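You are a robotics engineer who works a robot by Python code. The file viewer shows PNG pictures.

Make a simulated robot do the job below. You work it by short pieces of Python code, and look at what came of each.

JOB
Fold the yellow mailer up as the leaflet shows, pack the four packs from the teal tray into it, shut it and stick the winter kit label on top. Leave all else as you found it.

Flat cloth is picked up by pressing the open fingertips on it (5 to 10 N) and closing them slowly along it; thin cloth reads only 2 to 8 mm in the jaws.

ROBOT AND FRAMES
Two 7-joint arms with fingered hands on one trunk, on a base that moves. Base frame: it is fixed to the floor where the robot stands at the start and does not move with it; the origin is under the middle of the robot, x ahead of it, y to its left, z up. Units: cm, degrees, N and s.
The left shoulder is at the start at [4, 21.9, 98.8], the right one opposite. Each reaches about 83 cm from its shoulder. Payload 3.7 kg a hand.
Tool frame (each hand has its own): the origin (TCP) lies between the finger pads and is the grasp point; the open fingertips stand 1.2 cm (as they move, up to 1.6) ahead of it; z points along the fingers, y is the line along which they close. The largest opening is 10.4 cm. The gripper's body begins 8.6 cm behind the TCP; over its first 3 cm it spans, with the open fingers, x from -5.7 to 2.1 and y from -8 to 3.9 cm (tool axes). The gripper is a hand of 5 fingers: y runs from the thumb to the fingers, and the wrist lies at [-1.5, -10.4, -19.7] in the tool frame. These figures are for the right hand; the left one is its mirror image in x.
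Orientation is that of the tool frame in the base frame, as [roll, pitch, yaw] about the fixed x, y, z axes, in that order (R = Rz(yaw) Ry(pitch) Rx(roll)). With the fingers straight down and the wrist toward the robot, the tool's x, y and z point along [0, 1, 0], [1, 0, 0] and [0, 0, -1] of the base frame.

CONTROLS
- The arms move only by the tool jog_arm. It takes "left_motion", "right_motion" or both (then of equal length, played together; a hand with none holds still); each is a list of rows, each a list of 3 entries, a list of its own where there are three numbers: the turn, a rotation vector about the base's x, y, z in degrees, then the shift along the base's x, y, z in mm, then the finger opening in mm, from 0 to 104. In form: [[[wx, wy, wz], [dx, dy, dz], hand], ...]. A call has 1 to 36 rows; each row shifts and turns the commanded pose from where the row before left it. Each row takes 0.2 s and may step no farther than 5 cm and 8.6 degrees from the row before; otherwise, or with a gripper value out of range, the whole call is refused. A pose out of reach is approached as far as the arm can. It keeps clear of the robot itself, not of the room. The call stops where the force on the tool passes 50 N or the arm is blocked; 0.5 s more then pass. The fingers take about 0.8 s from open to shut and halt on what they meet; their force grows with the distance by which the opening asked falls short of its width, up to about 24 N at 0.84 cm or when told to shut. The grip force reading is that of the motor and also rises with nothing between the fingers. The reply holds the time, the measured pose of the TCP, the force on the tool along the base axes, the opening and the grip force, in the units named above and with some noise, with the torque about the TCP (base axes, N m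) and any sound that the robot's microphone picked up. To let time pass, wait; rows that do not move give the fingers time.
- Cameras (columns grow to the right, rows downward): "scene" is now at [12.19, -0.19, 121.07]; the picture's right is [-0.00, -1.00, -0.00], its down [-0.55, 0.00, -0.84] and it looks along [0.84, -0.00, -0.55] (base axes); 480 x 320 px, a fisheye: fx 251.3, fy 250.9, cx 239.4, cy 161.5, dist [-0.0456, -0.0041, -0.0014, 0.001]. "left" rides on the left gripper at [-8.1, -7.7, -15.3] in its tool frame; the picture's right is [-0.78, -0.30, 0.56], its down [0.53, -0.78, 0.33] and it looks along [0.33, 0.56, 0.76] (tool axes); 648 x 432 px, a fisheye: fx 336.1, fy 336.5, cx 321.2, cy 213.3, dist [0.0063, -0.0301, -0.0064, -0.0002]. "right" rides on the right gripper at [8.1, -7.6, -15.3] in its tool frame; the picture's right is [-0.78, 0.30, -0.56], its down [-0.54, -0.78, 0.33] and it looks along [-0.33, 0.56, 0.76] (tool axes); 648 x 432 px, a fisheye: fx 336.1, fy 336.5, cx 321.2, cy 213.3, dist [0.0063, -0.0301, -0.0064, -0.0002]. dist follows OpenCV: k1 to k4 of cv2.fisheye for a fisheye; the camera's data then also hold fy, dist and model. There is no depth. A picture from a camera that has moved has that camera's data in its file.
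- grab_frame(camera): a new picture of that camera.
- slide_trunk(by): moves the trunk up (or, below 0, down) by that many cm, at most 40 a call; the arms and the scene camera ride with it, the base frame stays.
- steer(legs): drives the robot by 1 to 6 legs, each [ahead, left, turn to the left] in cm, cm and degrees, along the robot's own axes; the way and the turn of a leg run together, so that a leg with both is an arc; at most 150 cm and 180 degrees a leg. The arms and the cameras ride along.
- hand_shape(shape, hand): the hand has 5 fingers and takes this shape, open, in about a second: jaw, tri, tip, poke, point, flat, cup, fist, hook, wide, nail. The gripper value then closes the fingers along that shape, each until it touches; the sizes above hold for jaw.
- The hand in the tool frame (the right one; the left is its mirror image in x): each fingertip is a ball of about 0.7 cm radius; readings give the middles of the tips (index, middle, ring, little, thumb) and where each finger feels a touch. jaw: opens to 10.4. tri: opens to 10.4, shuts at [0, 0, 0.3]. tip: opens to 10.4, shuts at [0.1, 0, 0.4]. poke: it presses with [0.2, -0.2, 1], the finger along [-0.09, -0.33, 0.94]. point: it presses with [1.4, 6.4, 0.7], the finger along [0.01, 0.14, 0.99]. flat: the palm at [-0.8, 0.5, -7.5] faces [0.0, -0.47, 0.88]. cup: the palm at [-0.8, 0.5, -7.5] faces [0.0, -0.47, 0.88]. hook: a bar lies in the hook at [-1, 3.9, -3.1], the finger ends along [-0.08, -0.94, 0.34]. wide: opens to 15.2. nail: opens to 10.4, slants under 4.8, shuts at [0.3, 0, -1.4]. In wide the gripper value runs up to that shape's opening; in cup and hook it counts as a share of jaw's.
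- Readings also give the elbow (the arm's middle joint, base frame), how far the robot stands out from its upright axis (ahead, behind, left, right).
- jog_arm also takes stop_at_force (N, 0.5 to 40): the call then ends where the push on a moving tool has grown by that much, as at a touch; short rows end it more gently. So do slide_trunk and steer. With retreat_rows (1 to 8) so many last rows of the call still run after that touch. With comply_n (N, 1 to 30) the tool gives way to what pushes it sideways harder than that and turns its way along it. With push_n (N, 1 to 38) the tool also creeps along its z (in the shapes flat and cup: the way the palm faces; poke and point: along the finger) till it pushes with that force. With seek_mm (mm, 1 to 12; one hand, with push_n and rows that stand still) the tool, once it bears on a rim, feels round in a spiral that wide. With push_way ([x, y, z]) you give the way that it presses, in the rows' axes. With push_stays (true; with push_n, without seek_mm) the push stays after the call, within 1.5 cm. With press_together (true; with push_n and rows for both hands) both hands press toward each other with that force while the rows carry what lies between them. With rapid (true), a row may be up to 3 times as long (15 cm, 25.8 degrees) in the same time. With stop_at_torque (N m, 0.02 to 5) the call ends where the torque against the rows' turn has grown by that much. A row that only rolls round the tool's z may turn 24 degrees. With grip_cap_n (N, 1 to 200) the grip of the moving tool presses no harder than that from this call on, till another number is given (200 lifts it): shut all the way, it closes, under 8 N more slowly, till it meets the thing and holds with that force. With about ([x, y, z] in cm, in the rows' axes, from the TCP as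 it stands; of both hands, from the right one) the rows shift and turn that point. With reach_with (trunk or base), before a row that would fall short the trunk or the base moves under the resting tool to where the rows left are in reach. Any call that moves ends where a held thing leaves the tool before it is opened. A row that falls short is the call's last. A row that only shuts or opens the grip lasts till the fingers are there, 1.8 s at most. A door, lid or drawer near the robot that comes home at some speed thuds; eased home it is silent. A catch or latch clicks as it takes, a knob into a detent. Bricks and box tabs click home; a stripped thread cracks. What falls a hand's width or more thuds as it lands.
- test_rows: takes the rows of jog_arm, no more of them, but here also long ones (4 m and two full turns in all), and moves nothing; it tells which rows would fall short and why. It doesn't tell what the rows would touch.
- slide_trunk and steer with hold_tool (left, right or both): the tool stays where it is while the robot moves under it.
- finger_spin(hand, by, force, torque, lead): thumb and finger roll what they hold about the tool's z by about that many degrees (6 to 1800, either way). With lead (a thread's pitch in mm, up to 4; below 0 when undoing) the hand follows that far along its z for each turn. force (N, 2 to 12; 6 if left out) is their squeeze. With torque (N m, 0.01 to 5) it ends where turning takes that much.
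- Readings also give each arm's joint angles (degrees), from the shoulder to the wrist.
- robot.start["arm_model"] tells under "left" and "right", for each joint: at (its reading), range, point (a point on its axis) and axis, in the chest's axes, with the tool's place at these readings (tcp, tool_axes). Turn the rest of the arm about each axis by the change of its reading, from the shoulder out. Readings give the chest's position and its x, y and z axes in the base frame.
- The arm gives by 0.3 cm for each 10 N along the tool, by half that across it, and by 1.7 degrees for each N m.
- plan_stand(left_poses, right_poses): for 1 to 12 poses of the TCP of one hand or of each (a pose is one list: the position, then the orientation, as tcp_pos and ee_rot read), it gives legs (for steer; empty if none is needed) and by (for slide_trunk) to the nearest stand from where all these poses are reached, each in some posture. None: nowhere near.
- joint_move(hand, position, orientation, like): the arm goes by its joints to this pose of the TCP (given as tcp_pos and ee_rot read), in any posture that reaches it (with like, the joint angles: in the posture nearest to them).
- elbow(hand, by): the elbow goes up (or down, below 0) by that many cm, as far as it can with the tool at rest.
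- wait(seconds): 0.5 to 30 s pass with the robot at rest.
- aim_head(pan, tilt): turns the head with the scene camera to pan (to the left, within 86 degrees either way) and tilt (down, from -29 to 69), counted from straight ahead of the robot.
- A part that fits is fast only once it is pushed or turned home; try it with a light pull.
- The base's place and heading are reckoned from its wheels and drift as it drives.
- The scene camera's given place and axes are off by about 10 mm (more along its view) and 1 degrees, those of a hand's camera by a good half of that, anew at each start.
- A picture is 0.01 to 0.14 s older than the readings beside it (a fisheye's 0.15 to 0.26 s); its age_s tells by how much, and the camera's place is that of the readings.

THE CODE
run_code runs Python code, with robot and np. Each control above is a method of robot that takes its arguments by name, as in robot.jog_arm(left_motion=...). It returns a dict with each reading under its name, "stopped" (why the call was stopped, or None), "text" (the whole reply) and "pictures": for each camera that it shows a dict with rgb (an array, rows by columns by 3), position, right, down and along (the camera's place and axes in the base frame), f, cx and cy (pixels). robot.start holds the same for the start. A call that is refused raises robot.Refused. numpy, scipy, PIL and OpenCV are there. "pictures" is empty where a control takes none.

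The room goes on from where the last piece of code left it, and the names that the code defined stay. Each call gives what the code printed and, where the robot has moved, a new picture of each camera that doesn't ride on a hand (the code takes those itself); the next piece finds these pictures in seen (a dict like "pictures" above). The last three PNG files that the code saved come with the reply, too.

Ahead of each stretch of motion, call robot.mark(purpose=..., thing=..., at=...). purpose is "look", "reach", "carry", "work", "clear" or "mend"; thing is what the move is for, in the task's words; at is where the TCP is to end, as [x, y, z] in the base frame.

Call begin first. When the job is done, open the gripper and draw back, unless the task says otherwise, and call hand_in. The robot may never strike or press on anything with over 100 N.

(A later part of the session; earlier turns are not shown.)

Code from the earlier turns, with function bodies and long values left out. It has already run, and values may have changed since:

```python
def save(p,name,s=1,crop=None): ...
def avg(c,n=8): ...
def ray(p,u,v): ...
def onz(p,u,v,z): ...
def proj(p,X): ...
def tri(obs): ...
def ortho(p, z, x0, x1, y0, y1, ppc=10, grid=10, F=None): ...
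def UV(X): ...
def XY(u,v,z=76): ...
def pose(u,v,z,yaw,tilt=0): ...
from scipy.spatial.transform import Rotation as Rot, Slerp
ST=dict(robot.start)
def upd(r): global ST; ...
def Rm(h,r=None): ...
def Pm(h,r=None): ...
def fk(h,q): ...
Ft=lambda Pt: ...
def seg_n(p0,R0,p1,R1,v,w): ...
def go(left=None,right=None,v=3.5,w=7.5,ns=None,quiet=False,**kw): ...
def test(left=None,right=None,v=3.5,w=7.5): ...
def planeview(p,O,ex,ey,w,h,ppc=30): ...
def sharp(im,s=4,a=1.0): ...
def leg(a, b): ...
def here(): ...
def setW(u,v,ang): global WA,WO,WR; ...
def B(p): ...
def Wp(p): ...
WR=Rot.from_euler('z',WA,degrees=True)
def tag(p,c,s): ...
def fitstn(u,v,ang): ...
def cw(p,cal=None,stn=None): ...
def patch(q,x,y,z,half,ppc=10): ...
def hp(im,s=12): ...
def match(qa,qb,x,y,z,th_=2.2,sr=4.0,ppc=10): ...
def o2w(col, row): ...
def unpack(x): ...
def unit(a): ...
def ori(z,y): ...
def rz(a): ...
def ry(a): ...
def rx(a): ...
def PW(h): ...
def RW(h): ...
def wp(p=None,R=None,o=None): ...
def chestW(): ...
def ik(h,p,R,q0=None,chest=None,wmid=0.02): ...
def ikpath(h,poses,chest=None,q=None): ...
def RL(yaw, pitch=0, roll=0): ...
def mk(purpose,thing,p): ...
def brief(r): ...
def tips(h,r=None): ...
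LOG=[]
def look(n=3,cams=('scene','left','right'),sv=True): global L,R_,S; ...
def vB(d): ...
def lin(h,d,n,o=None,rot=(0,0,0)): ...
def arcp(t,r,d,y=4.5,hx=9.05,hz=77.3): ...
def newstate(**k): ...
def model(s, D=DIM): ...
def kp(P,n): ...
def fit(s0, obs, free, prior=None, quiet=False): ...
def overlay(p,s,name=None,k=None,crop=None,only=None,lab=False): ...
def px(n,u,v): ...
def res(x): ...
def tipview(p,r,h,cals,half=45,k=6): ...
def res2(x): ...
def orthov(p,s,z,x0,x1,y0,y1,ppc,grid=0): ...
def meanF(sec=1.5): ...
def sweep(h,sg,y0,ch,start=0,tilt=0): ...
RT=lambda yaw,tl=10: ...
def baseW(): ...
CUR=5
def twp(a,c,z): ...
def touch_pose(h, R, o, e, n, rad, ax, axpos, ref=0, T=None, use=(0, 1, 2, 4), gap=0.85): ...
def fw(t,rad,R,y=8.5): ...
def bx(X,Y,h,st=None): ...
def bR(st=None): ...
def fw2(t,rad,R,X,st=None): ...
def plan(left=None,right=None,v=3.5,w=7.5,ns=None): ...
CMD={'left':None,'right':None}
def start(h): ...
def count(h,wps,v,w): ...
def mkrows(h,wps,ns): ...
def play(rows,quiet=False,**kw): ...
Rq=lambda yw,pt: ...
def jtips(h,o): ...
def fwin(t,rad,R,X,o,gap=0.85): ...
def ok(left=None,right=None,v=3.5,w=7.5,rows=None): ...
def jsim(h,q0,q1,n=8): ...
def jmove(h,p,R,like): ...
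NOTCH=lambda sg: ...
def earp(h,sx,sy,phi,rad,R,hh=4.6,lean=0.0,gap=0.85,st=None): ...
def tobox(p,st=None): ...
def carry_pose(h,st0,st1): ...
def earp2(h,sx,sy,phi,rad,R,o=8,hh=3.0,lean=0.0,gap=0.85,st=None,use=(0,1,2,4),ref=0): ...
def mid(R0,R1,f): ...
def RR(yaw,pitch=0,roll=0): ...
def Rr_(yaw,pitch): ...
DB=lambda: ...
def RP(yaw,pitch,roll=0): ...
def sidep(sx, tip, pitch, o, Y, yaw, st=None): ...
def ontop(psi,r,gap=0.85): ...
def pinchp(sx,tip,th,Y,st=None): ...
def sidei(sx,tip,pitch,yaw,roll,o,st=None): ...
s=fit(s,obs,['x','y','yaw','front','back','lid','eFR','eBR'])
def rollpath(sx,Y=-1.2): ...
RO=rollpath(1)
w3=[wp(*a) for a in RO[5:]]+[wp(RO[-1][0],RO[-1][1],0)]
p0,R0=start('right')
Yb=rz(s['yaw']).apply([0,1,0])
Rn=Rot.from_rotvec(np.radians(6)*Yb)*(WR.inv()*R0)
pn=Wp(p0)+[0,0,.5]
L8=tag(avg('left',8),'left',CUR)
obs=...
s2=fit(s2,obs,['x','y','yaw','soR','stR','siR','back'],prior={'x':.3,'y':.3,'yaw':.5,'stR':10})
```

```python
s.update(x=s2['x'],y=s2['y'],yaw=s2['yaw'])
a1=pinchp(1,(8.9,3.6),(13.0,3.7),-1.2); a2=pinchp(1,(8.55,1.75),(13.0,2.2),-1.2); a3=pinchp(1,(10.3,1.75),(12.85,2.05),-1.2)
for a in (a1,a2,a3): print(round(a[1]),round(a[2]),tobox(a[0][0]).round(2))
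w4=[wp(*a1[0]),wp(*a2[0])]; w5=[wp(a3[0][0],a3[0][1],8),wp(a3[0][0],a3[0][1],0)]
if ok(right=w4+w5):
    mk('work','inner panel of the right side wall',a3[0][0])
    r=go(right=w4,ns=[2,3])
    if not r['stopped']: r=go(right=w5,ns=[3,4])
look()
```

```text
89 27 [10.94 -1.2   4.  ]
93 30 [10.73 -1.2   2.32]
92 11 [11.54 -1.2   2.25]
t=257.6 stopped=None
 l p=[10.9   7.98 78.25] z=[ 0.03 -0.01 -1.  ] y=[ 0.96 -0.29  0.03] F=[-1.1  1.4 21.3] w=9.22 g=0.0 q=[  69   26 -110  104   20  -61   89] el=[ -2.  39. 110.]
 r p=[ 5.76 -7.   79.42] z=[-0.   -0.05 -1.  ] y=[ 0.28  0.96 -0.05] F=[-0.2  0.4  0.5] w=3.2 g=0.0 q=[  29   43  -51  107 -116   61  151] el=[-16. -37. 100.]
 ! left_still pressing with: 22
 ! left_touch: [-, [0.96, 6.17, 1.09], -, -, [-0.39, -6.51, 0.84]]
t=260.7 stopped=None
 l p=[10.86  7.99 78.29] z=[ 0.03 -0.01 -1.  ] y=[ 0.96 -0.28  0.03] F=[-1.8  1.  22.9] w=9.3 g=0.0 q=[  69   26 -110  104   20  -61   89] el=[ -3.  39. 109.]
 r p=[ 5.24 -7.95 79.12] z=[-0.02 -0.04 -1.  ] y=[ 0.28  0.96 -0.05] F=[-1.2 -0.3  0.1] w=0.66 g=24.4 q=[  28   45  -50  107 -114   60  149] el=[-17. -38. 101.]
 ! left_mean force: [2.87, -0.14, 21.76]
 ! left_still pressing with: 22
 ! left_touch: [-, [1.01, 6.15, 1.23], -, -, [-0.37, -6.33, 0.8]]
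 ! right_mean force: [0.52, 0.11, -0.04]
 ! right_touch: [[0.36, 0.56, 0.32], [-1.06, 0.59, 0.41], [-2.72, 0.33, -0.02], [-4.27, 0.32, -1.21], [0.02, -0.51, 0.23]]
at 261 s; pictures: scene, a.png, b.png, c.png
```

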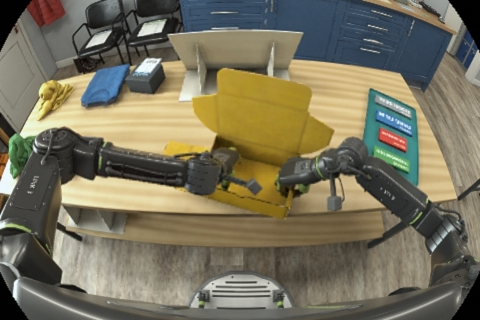

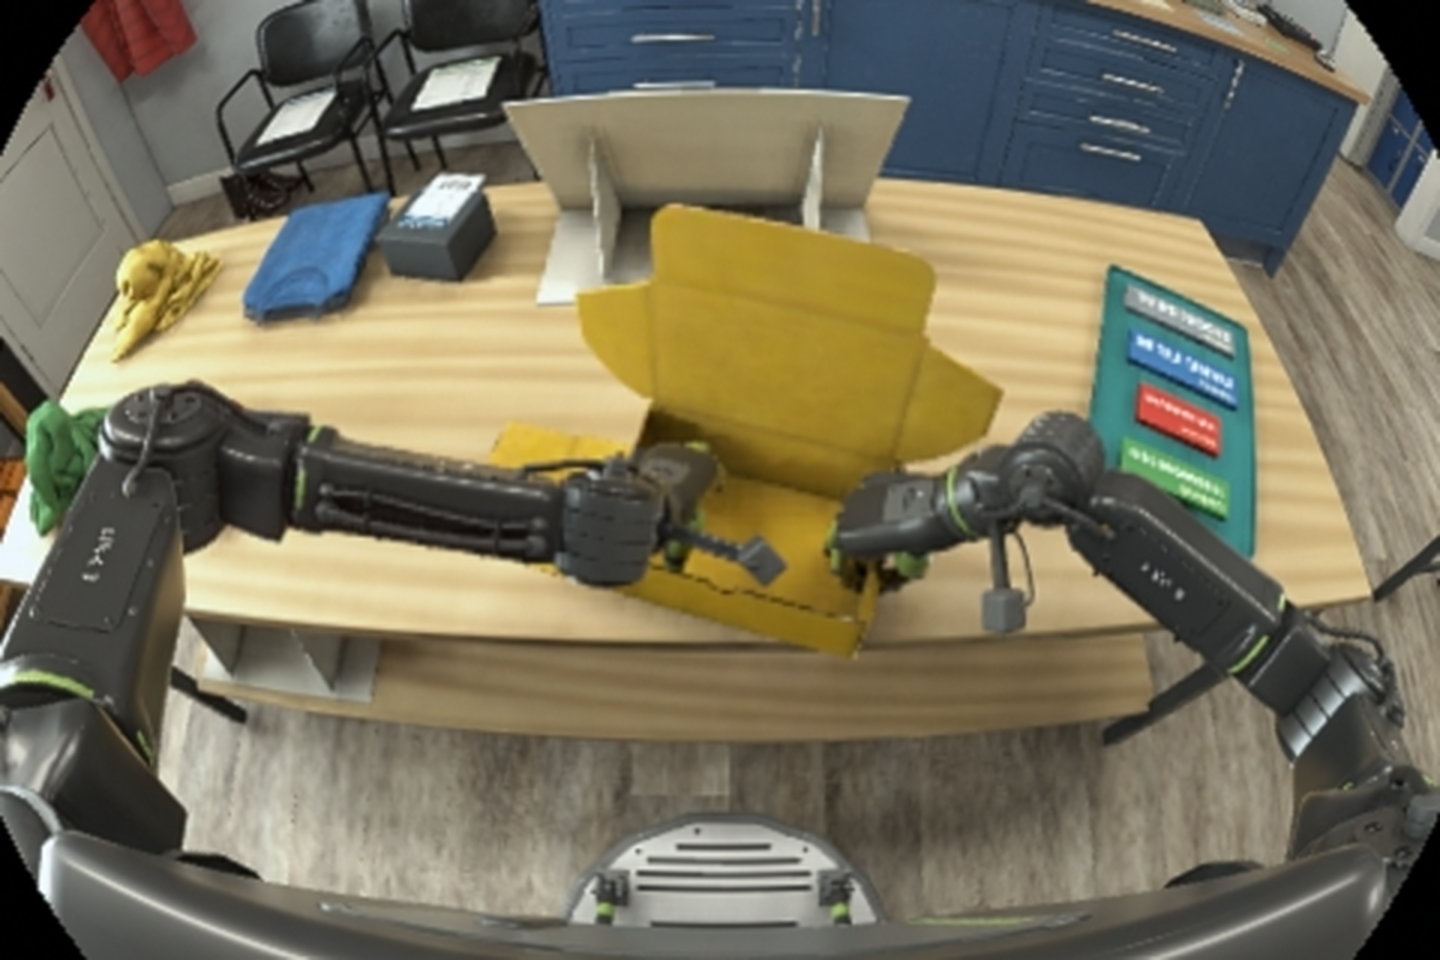

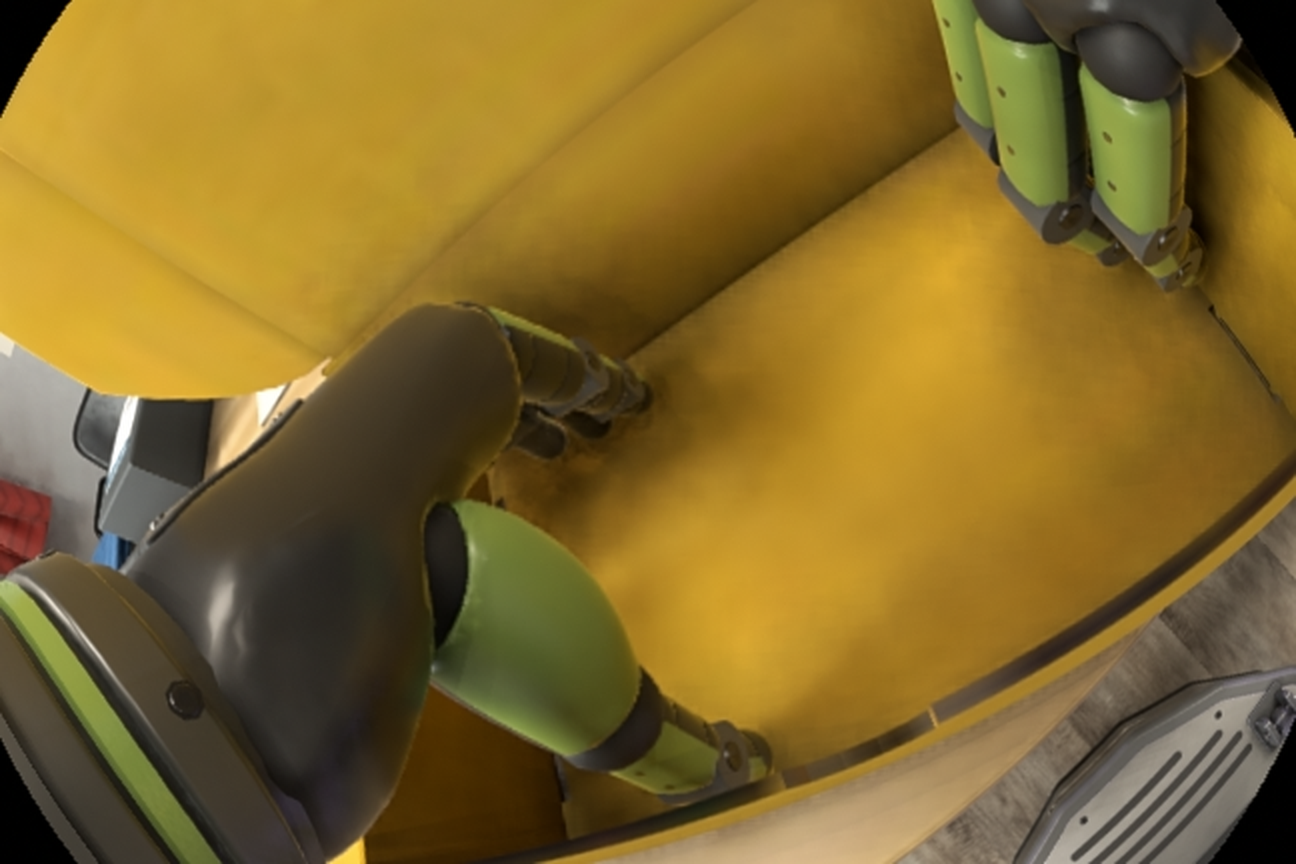

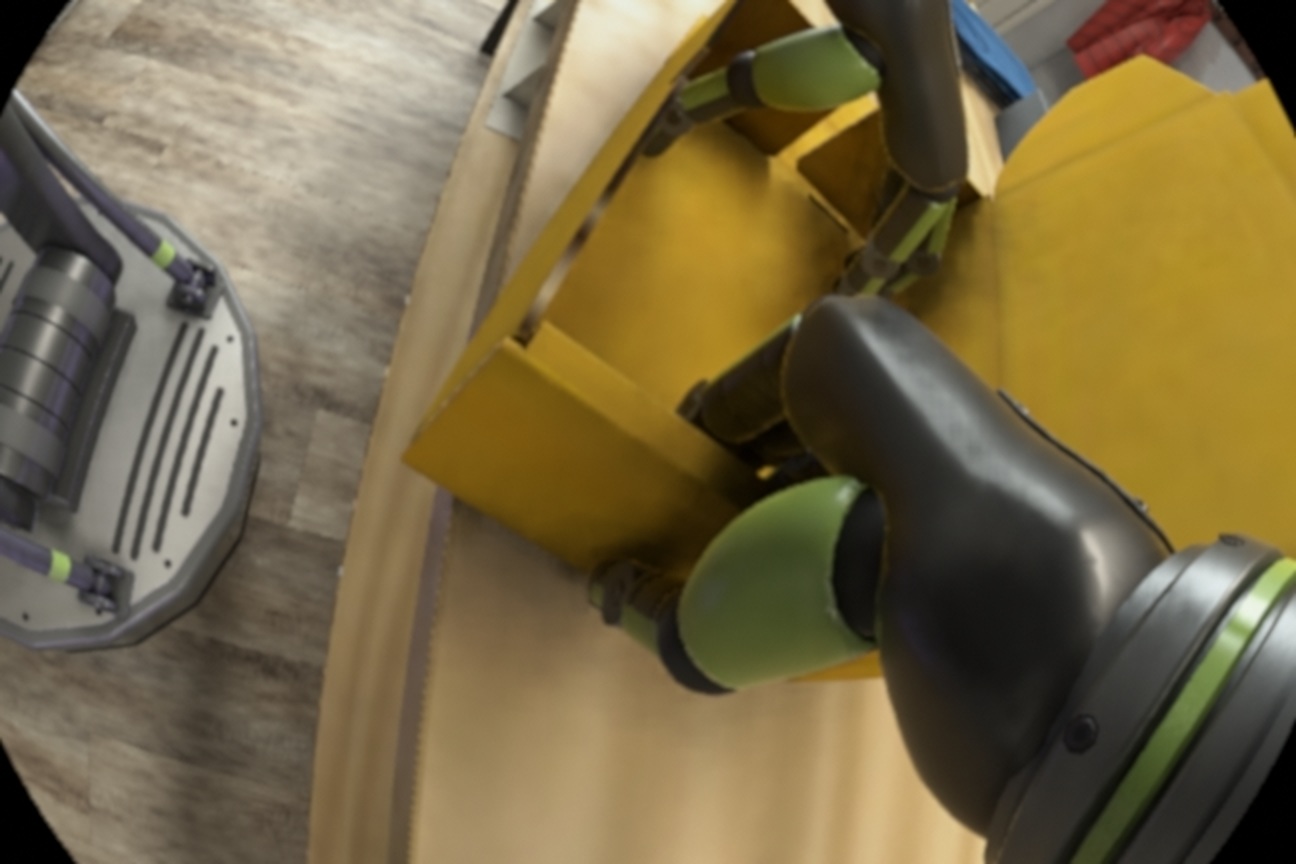

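```python
print(r['text']); print(r.keys())
L8=tag(avg('left',8),'left',CUR); L8['st']=ST
save(L8,'b.png',10,(560,110,648,240))
i=[k for k,p in enumerate(LOG) if p['cam']=='left'][-6]
save(LOG[i],'a.png',10,(560,110,648,240))
```

```text
time: 260.7
left_tcp_pos: [110.59, -1.24, 78.29]
left_ee_rot: [178.2, 0.0, -74.6]
left_ft_force: [2.1, 0.1, 22.9]
left_mean force: [2.87, -0.14, 21.76]
left_still pressing with: 22
left_moment: [-0.15, 0.21, 0.03]
left_gripper_width: 9.3
left_finger_force: 0.0
left_shape: jaw
left_fingertips: [[-0.6, 5.71, 0.28], [1.13, 5.85, 0.44], [2.78, 6.02, 0.05], [4.31, 5.7, -1.9], [-0.1, -5.81, 0.1]]
left_touch: [-, [1.01, 6.15, 1.23], -, -, [-0.37, -6.33, 0.8]]
left_joint angles: [68.7, 25.8, -110.1, 104.3, 19.7, -60.9, 89.4]
left_elbow: [138.65, -20.73, 109.44]
right_tcp_pos: [106.93, 15.26, 79.12]
right_ee_rot: [-177.3, -0.2, 15.7]
right_ft_force: [0.9, 0.9, 0.1]
right_mean force: [0.52, 0.11, -0.04]
right_moment: [0.0, -0.04, 0.18]
right_gripper_width: 0.66
right_finger_force: 24.4
right_shape: jaw
right_fingertips: [[0.34, 0.95, 0.28], [-1.14, 0.84, 0.28], [-2.67, 1.0, -0.01], [-4.27, 0.82, -1.17], [-0.01, -0.84, 0.17]]
right_touch: [[0.36, 0.56, 0.32], [-1.06, 0.59, 0.41], [-2.72, 0.33, -0.02], [-4.27, 0.32, -1.21], [0.02, -0.51, 0.23]]
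right_joint angles: [27.9, 44.6, -50.3, 107.0, -113.9, 60.5, 149.2]
right_elbow: [109.91, 52.27, 100.79]
right joints allow a turn about the tool's z of: [40.0, -350.0]
trunk travel left (down, up): [-44.5, 2.7]
robot x, y, heading: [146.29, 24.73, -147.5]
stands out: [51.9, 31.2, 40.8, 51.0]
chest position: [146.49, 24.71, 120.64]
chest axes: [[-0.8445, -0.5355, 0.0005], [0.5355, -0.8445, 0.0005], [0.0001, 0.0007, 1.0]]
head pan, tilt: [-0.1, 58.0]
dict_keys(['stopped', 'text', 'time', 'left_tcp_pos', 'left_ee_rot', 'left_ft_force', 'left_mean force', 'left_still pressing with', 'left_moment', 'left_gripper_width', 'left_finger_force', 'left_shape', 'left_fingertips', 'left_touch', 'left_joint angles', 'left_elbow', 'right_tcp_pos', 'right_ee_rot', 'right_ft_force', 'right_mean force', 'right_moment', 'right_gripper_width', 'right_finger_force', 'right_shape', 'right_fingertips', 'right_touch', 'right_joint angles', 'right_elbow', "right joints allow a turn about the tool's z of", 'trunk travel left (down, up)', 'robot x, y, heading', 'stands out', 'chest position', 'chest axes', 'head pan, tilt', 'pictures'])
at 264 s; pictures: b.png, a.png
```

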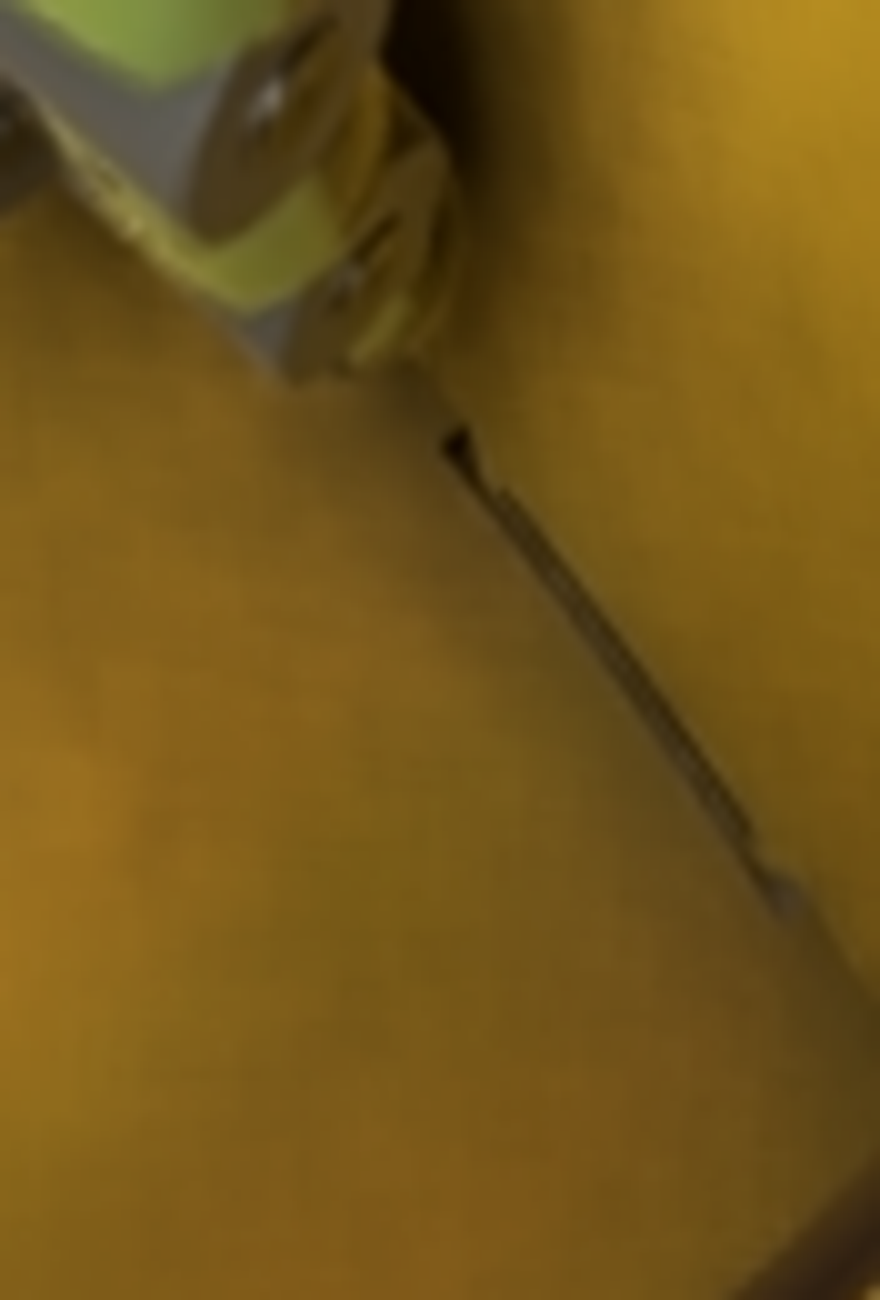

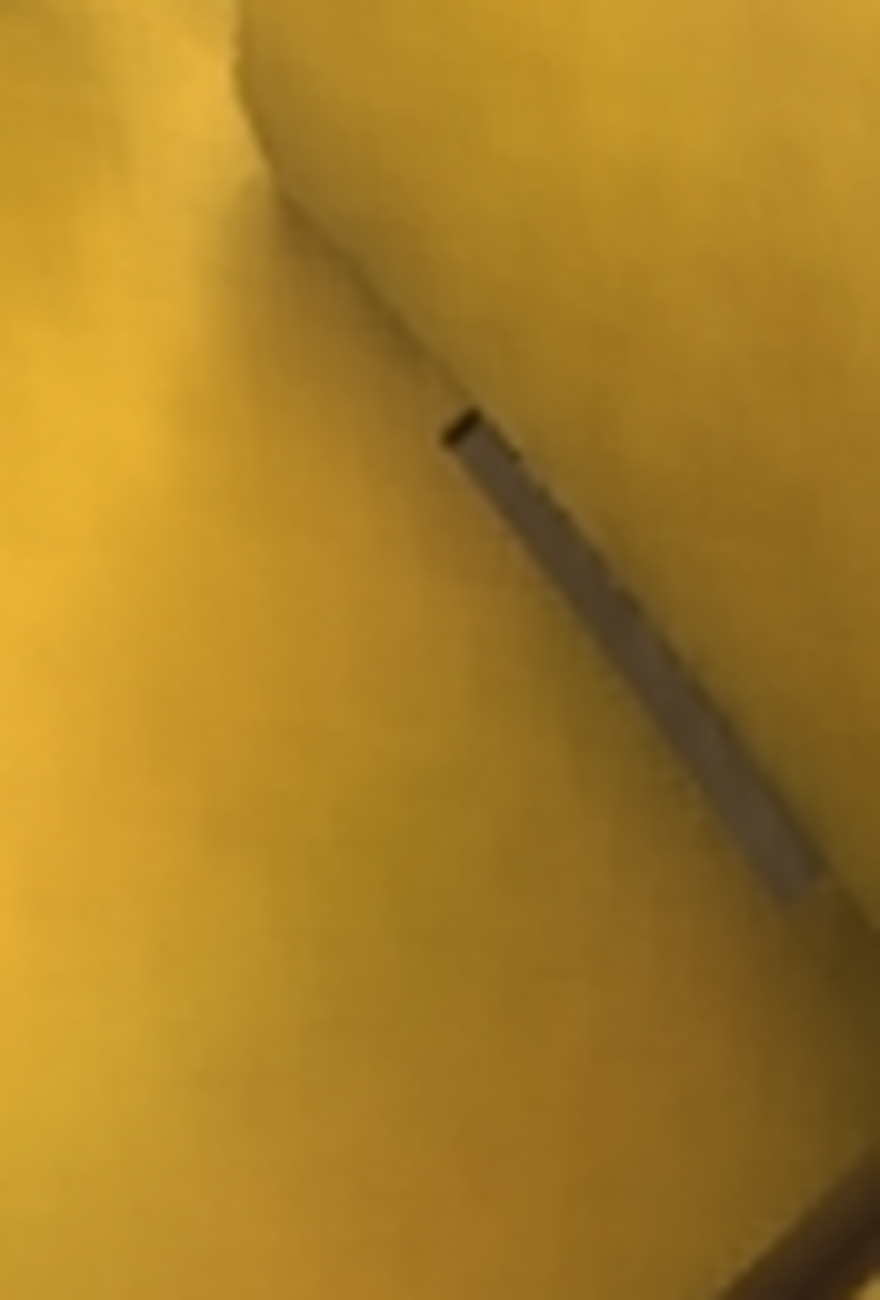

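```python
st=dict(s); st.update(x=9.9,y=6.8,yaw=-73.5)
def carried(p,R,s0,s1):
    q=tobox(p,s0); return bx(*q,s1), rz(s1['yaw']-s0['yaw'])*R
def blend(s0,s1,f): 
    o=dict(s0); o.update({k:s0[k]+(s1[k]-s0[k])*f for k in ('x','y','yaw')}); return o
CMD['right']=None; CMD['left']=None
pr,Rr=PW('right'),RW('right')
drag=[carried(pr,Rr,s,blend(s,st,f)) for f in (1/3,2/3,1)]
preL=sidei(-1,(30.6,-6.8,-2.8),20,65,55,70,st)
Rl0=RW('left')
l1=[wp(bx(-5.3,-.3,5),Rl0,90),wp(bx(-6,-1,11.5),Rl0,60)]
l2=[(np.array([5.,18,90]),mid(Rl0,preL[1],.25),40),(np.array([-1.,28,88]),mid(Rl0,preL[1],.6),50),(bx(-31.0,-9.3,5.0,st),mid(Rl0,preL[1],.9),60)]
print(preL[0],l2[-1][0])
ikpath('left',[(Wp(p),WR.inv()*R) for p,R,o in l1]+[(p,R) for p,R,o in l2+[preL]])
ikpath('right',drag)
print(ok(l1+[wp(*a) for a in l2+[preL]],[wp(p,R,0) for p,R in drag]))
```

```text
[-8.53623493 33.18141843 71.76121809] [-7.82149922 33.88206908 82.15      ]
[11.1  8.  82.2] [ 57.  29. -89. 109.  21. -70.  72.] err 0.00 elbow [ -6.  41. 105.] wrist [  1.  13. 102.]
[10.6  8.9 88.6] [ 62.  32. -85. 117.  29. -77.  70.] err 0.00 elbow [ -5.  42. 108.] wrist [  0.  13. 108.]
[ 5. 18. 90.] [ 37.  60. -70. 138.  10. -59.  78.] err 0.00 elbow [-19.  54. 107.] wrist [ -8.  26. 106.]
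[-1. 28. 88.] [-48.  50.   5. 131.   5.  -6.  65.] err 0.00 elbow [-44.  51. 105.] wrist [-18.  39.  97.]
[-7.8 33.9 82.2] [-52.  28.  12. 104.  -9.  39.  80.] err 0.00 elbow [-50.  42. 102.] wrist [-27.  45.  84.]
[-8.5 33.2 71.8] [-35.  25.  -2.  72.  -2.  60.  70.] err 0.00 elbow [-44.  40.  96.] wrist [-28.  44.  72.]
[ 7.4 -7.3 79.1] [  38.   43.  -59.   98. -103.   61.  135.] err 0.00 elbow [-13. -37. 102.] wrist [  8. -17.  99.]
[ 9.7 -6.3 79.1] [ 50.  39. -70.  88. -91.  61. 121.] err 0.00 elbow [ -9. -35. 105.] wrist [ 12. -16.  99.]
[11.9 -4.8 79.1] [ 58.  33. -78.  77. -81.  65. 107.] err 0.00 elbow [ -5. -32. 106.] wrist [ 16. -13.  99.]
True
at 266 s; pictures: scene
```

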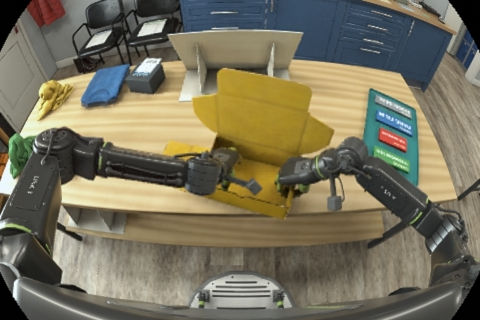

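```python
mk('clear','mailer floor',bx(-6,-1,11.5))
go(l1,quiet=True); CMD['left']=None
mk('carry','mailer, turned so the left side panel overhangs',drag[-1][0])
r=go([wp(*a) for a in l2],[wp(p,R,0) for p,R in drag],ns=[4,4,4])
look()
```

```text
t=274.2 stopped=None
 l p=[-7.85 34.04 82.29] z=[ 0.58 -0.68 -0.45] y=[0.78 0.32 0.54] F=[-0.   1.1  0.3] w=5.79 g=0.0 q=[-46  10  26 105 -43  49 106] el=[-50.  34.  98.]
 r p=[11.84 -4.68 79.19] z=[ 0.01 -0.04 -1.  ] y=[-0.28  0.96 -0.04] F=[-1.6 -1.2  8.2] w=0.53 g=24.1 q=[ 45  28 -56  77 -96  77 107] el=[ -8. -30. 101.]
 ! right_touch: [[0.74, 0.54, 0.35], [-1.15, 0.17, 0.26], [-2.57, -0.13, -0.1], -, [0.01, -0.6, 0.22]]
at 274 s; pictures: scene, a.png, b.png, c.png
```

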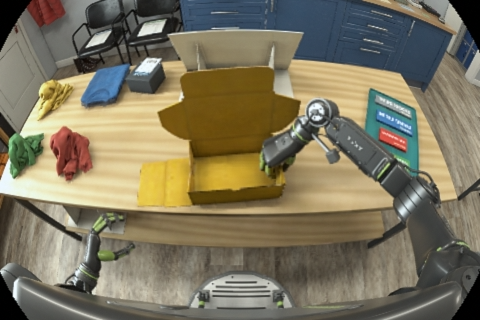

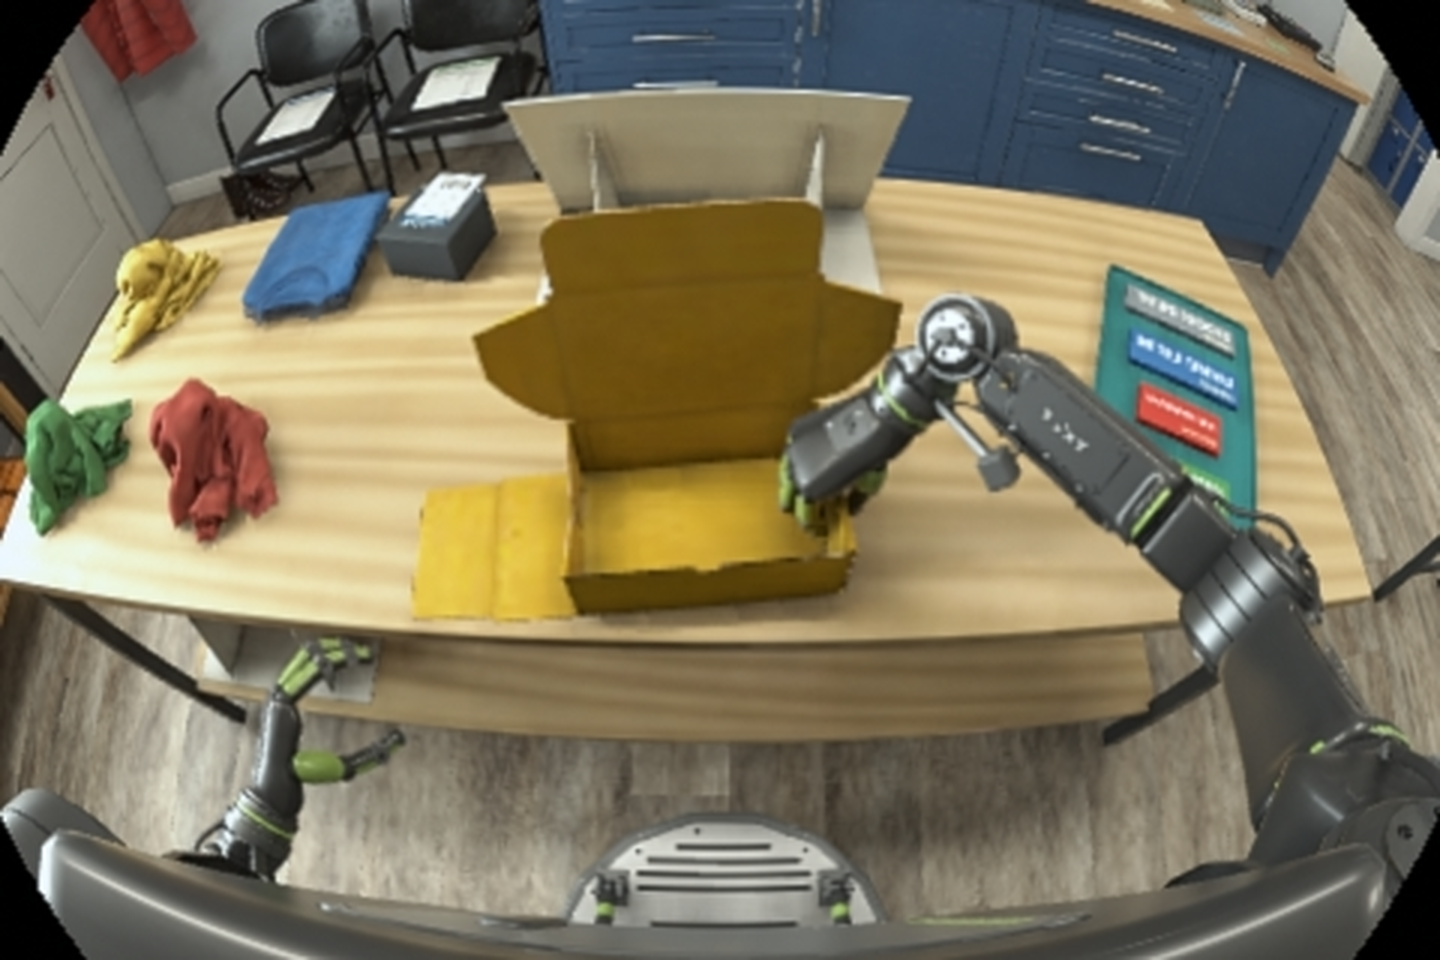

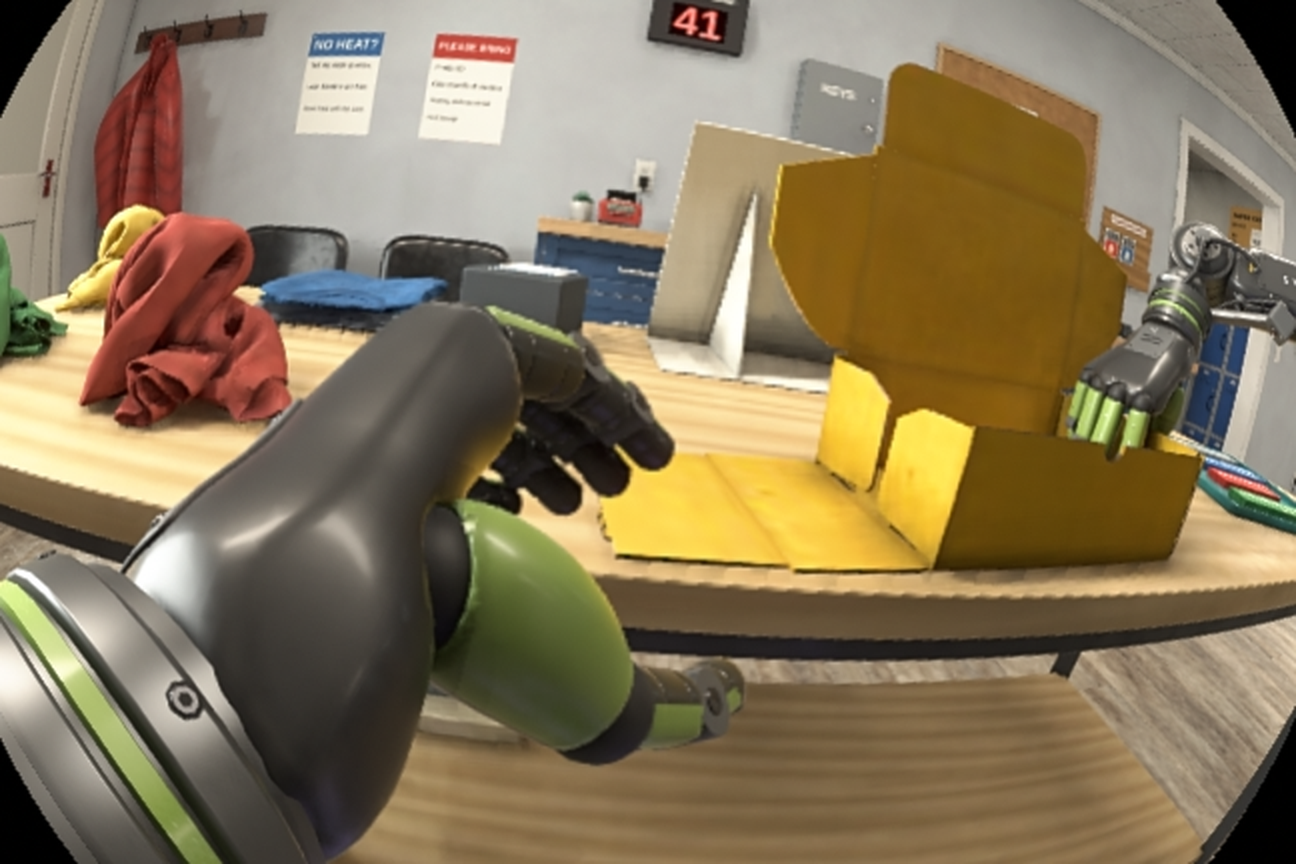

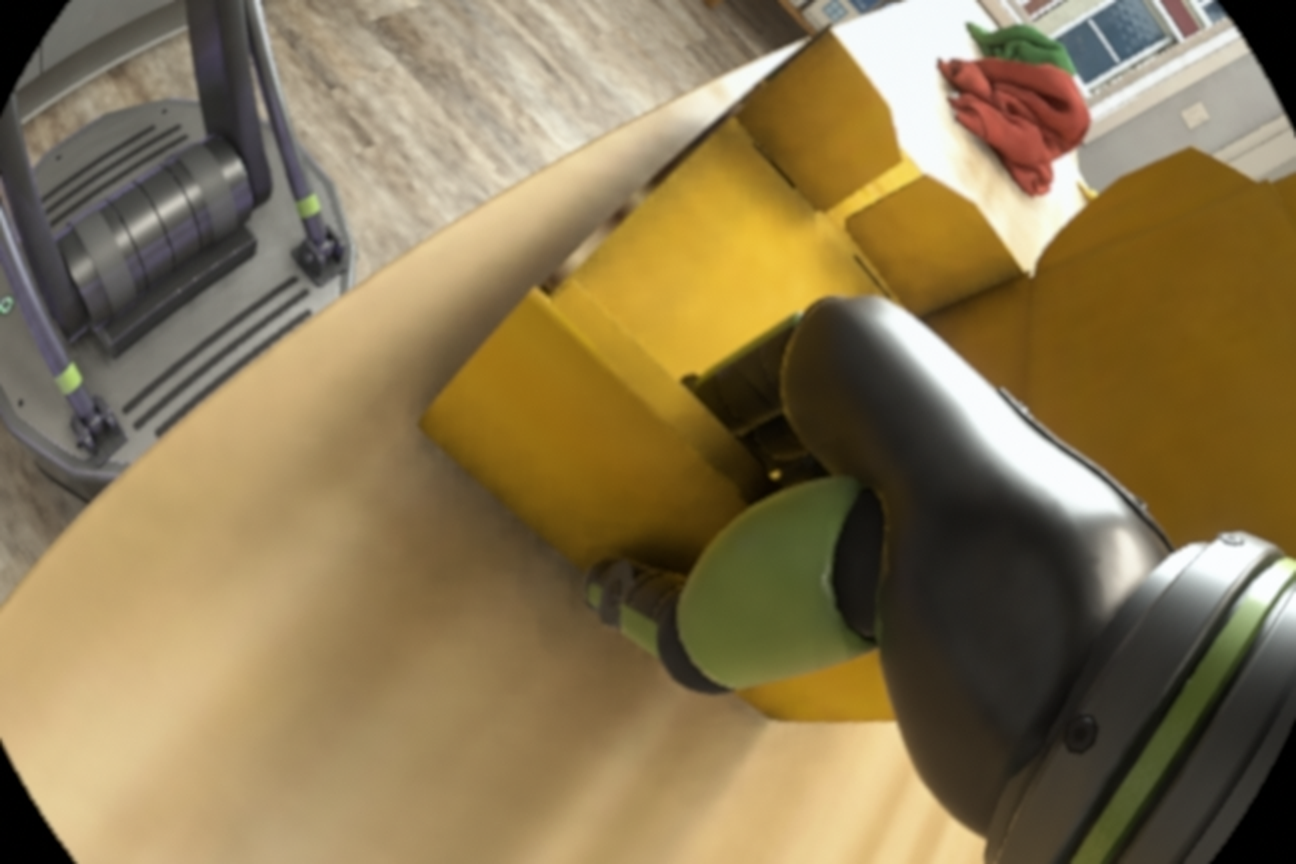

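```python
s.update(soR=90,stR=90,siR=90,eFR=90,eBR=90,x=13,y=7,yaw=-86,back=88)
obs=[(S,('siL',1),412,618),(S,('siL',2),427,491),(S,('dL',5),473,338),(S,('dR',5),902,303),(S,('front',1),566,577),(S,('front',2),855,555),(S,('front',0),578,613),
(L,('siL',1),616,556),(L,('front',0),932,568),(L,('front',1),974,428),(L,('front',2),1202,456),(L,('front',3),1171,558),(L,('dL',5),781,165),(L,('back',1),835,352),(L,('eBL',2),889,401),(L,('eFL',2),897,418),
(R_,('soR',0),419,423),(R_,('soR',1),534,288),(R_,('front',1),831,26),(R_,('back',1),1027,275),(R_,('eFL',1),823,211),(R_,('eBL',1),846,222)]
s=fit(s,obs,['x','y','z','yaw','rx','ry','front','back','lid','eFL','eBL'])
overlay(L,s,'b.png');overlay(R_,s,'c.png')
print(tobox(tips('right')).round(1), ST['right_moment'])
```

```text
{'x': 11.8, 'y': 6.9, 'z': 77.1, 'yaw': -84.3, 'rx': -0.2, 'ry': -0.0, 'front': 89.4, 'back': 84.5, 'lid': 4.2, 'eFL': 93.0, 'eBL': 94.4}
res [1.7 1.2 0.6 1.3 0.3 0.7 1.7 0.7 1.1 0.9 0.6 2.4 0.1 1.2 0.4 0.4 0.7 0.5
 1.7 1.4 0.6 0.8]
[[10.7 -2.1  1.6]
 [10.6 -0.1  1.8]
 [10.5  1.5  2. ]
 [10.2  3.   3.2]
 [12.5 -0.9  1.9]] [-0.01, -0.02, -0.1]
at 274 s; pictures: b.png, c.png
```

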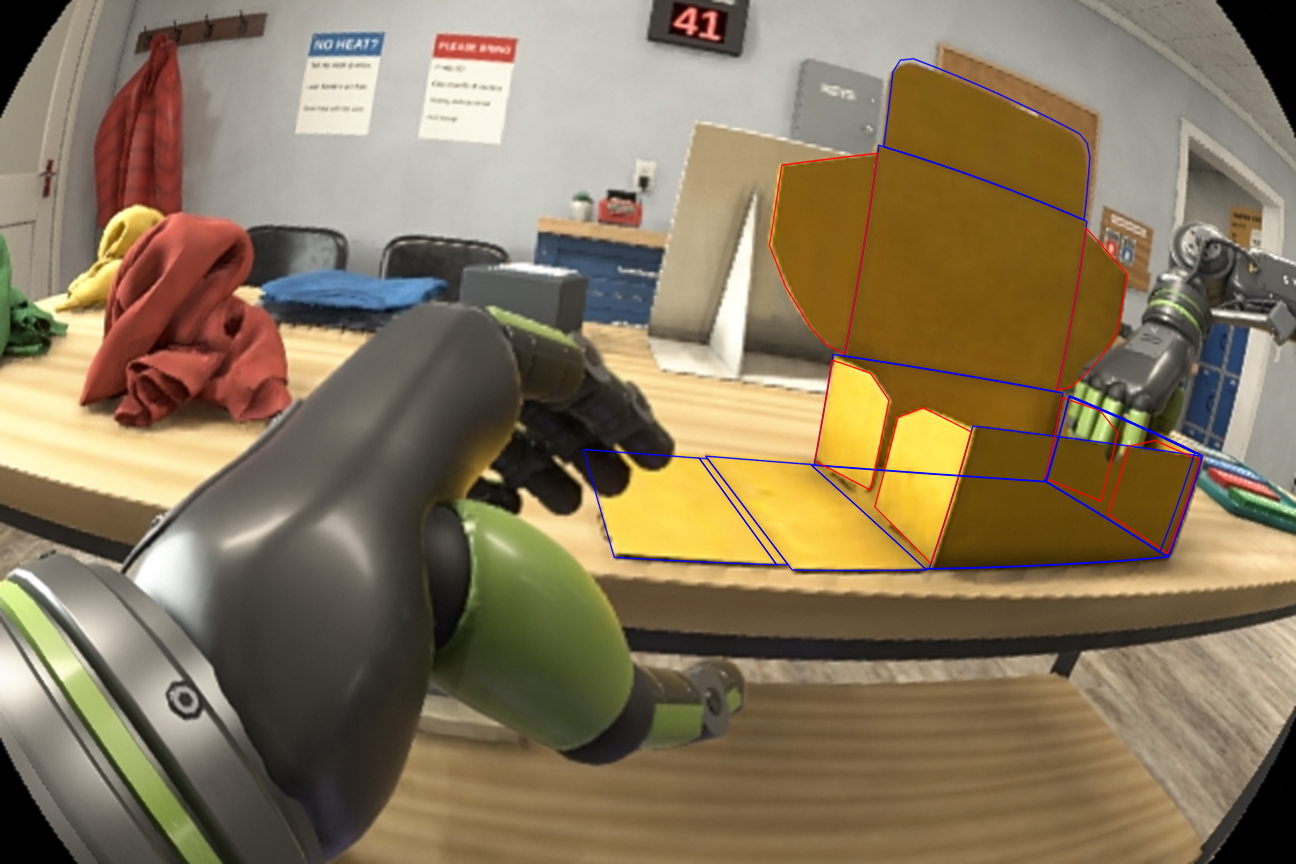

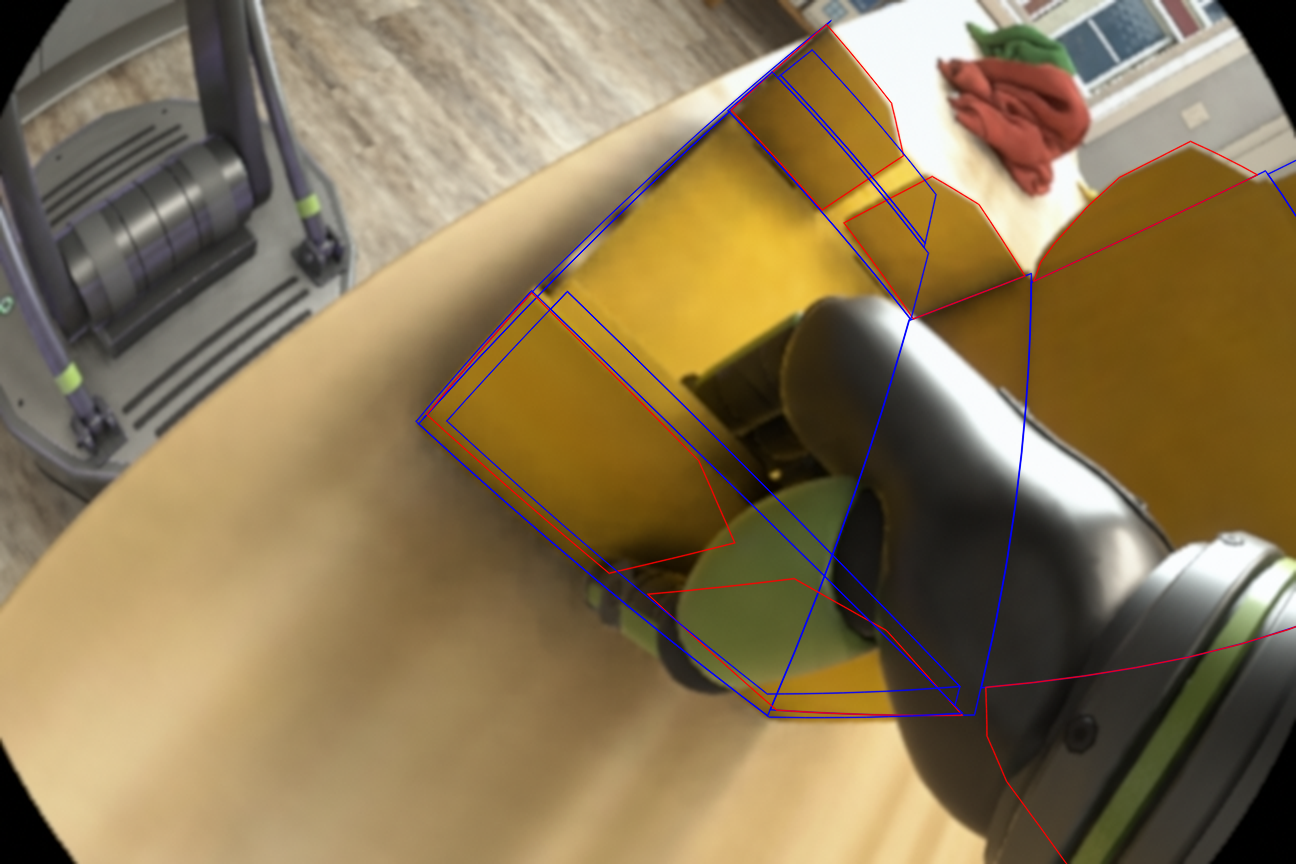

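```python
s.update(z=77.15,rx=0,ry=0)
CMD['right']=None
pr,Rr=PW('right'),RW('right')
w_=[wp(pr+[0,0,.35],rz(2)*Rr,0),wp(pr+[-1.8,.2,.35],rz(9)*Rr,0)]
if ok(right=w_):
    mk('carry','mailer, turned so the left side panel overhangs',pr+[-1.8,.2,0])
    r=go(right=w_,ns=[1,4])
look()
```

```text
t=276.4 stopped=None
 l p=[-7.78 33.94 82.33] z=[ 0.58 -0.68 -0.45] y=[0.78 0.32 0.54] F=[-0.2 -0.6 -0.3] w=5.79 g=0.1 q=[-46  10  26 105 -43  49 106] el=[-50.  34.  98.]
 r p=[10.1  -4.55 79.5 ] z=[ 0.02 -0.04 -1.  ] y=[-0.44  0.9  -0.04] F=[-0.2 -0.2 -0.1] w=0.57 g=23.7 q=[ 46  28 -58  79 -95  81 101] el=[ -8. -30. 101.]
 ! right_touch: [[0.43, 0.55, 0.26], [-1.06, 0.32, 0.3], [-2.55, 0.09, -0.02], -, [-0.19, -0.52, 0.23]]
at 276 s; pictures: scene, a.png, b.png, c.png
```

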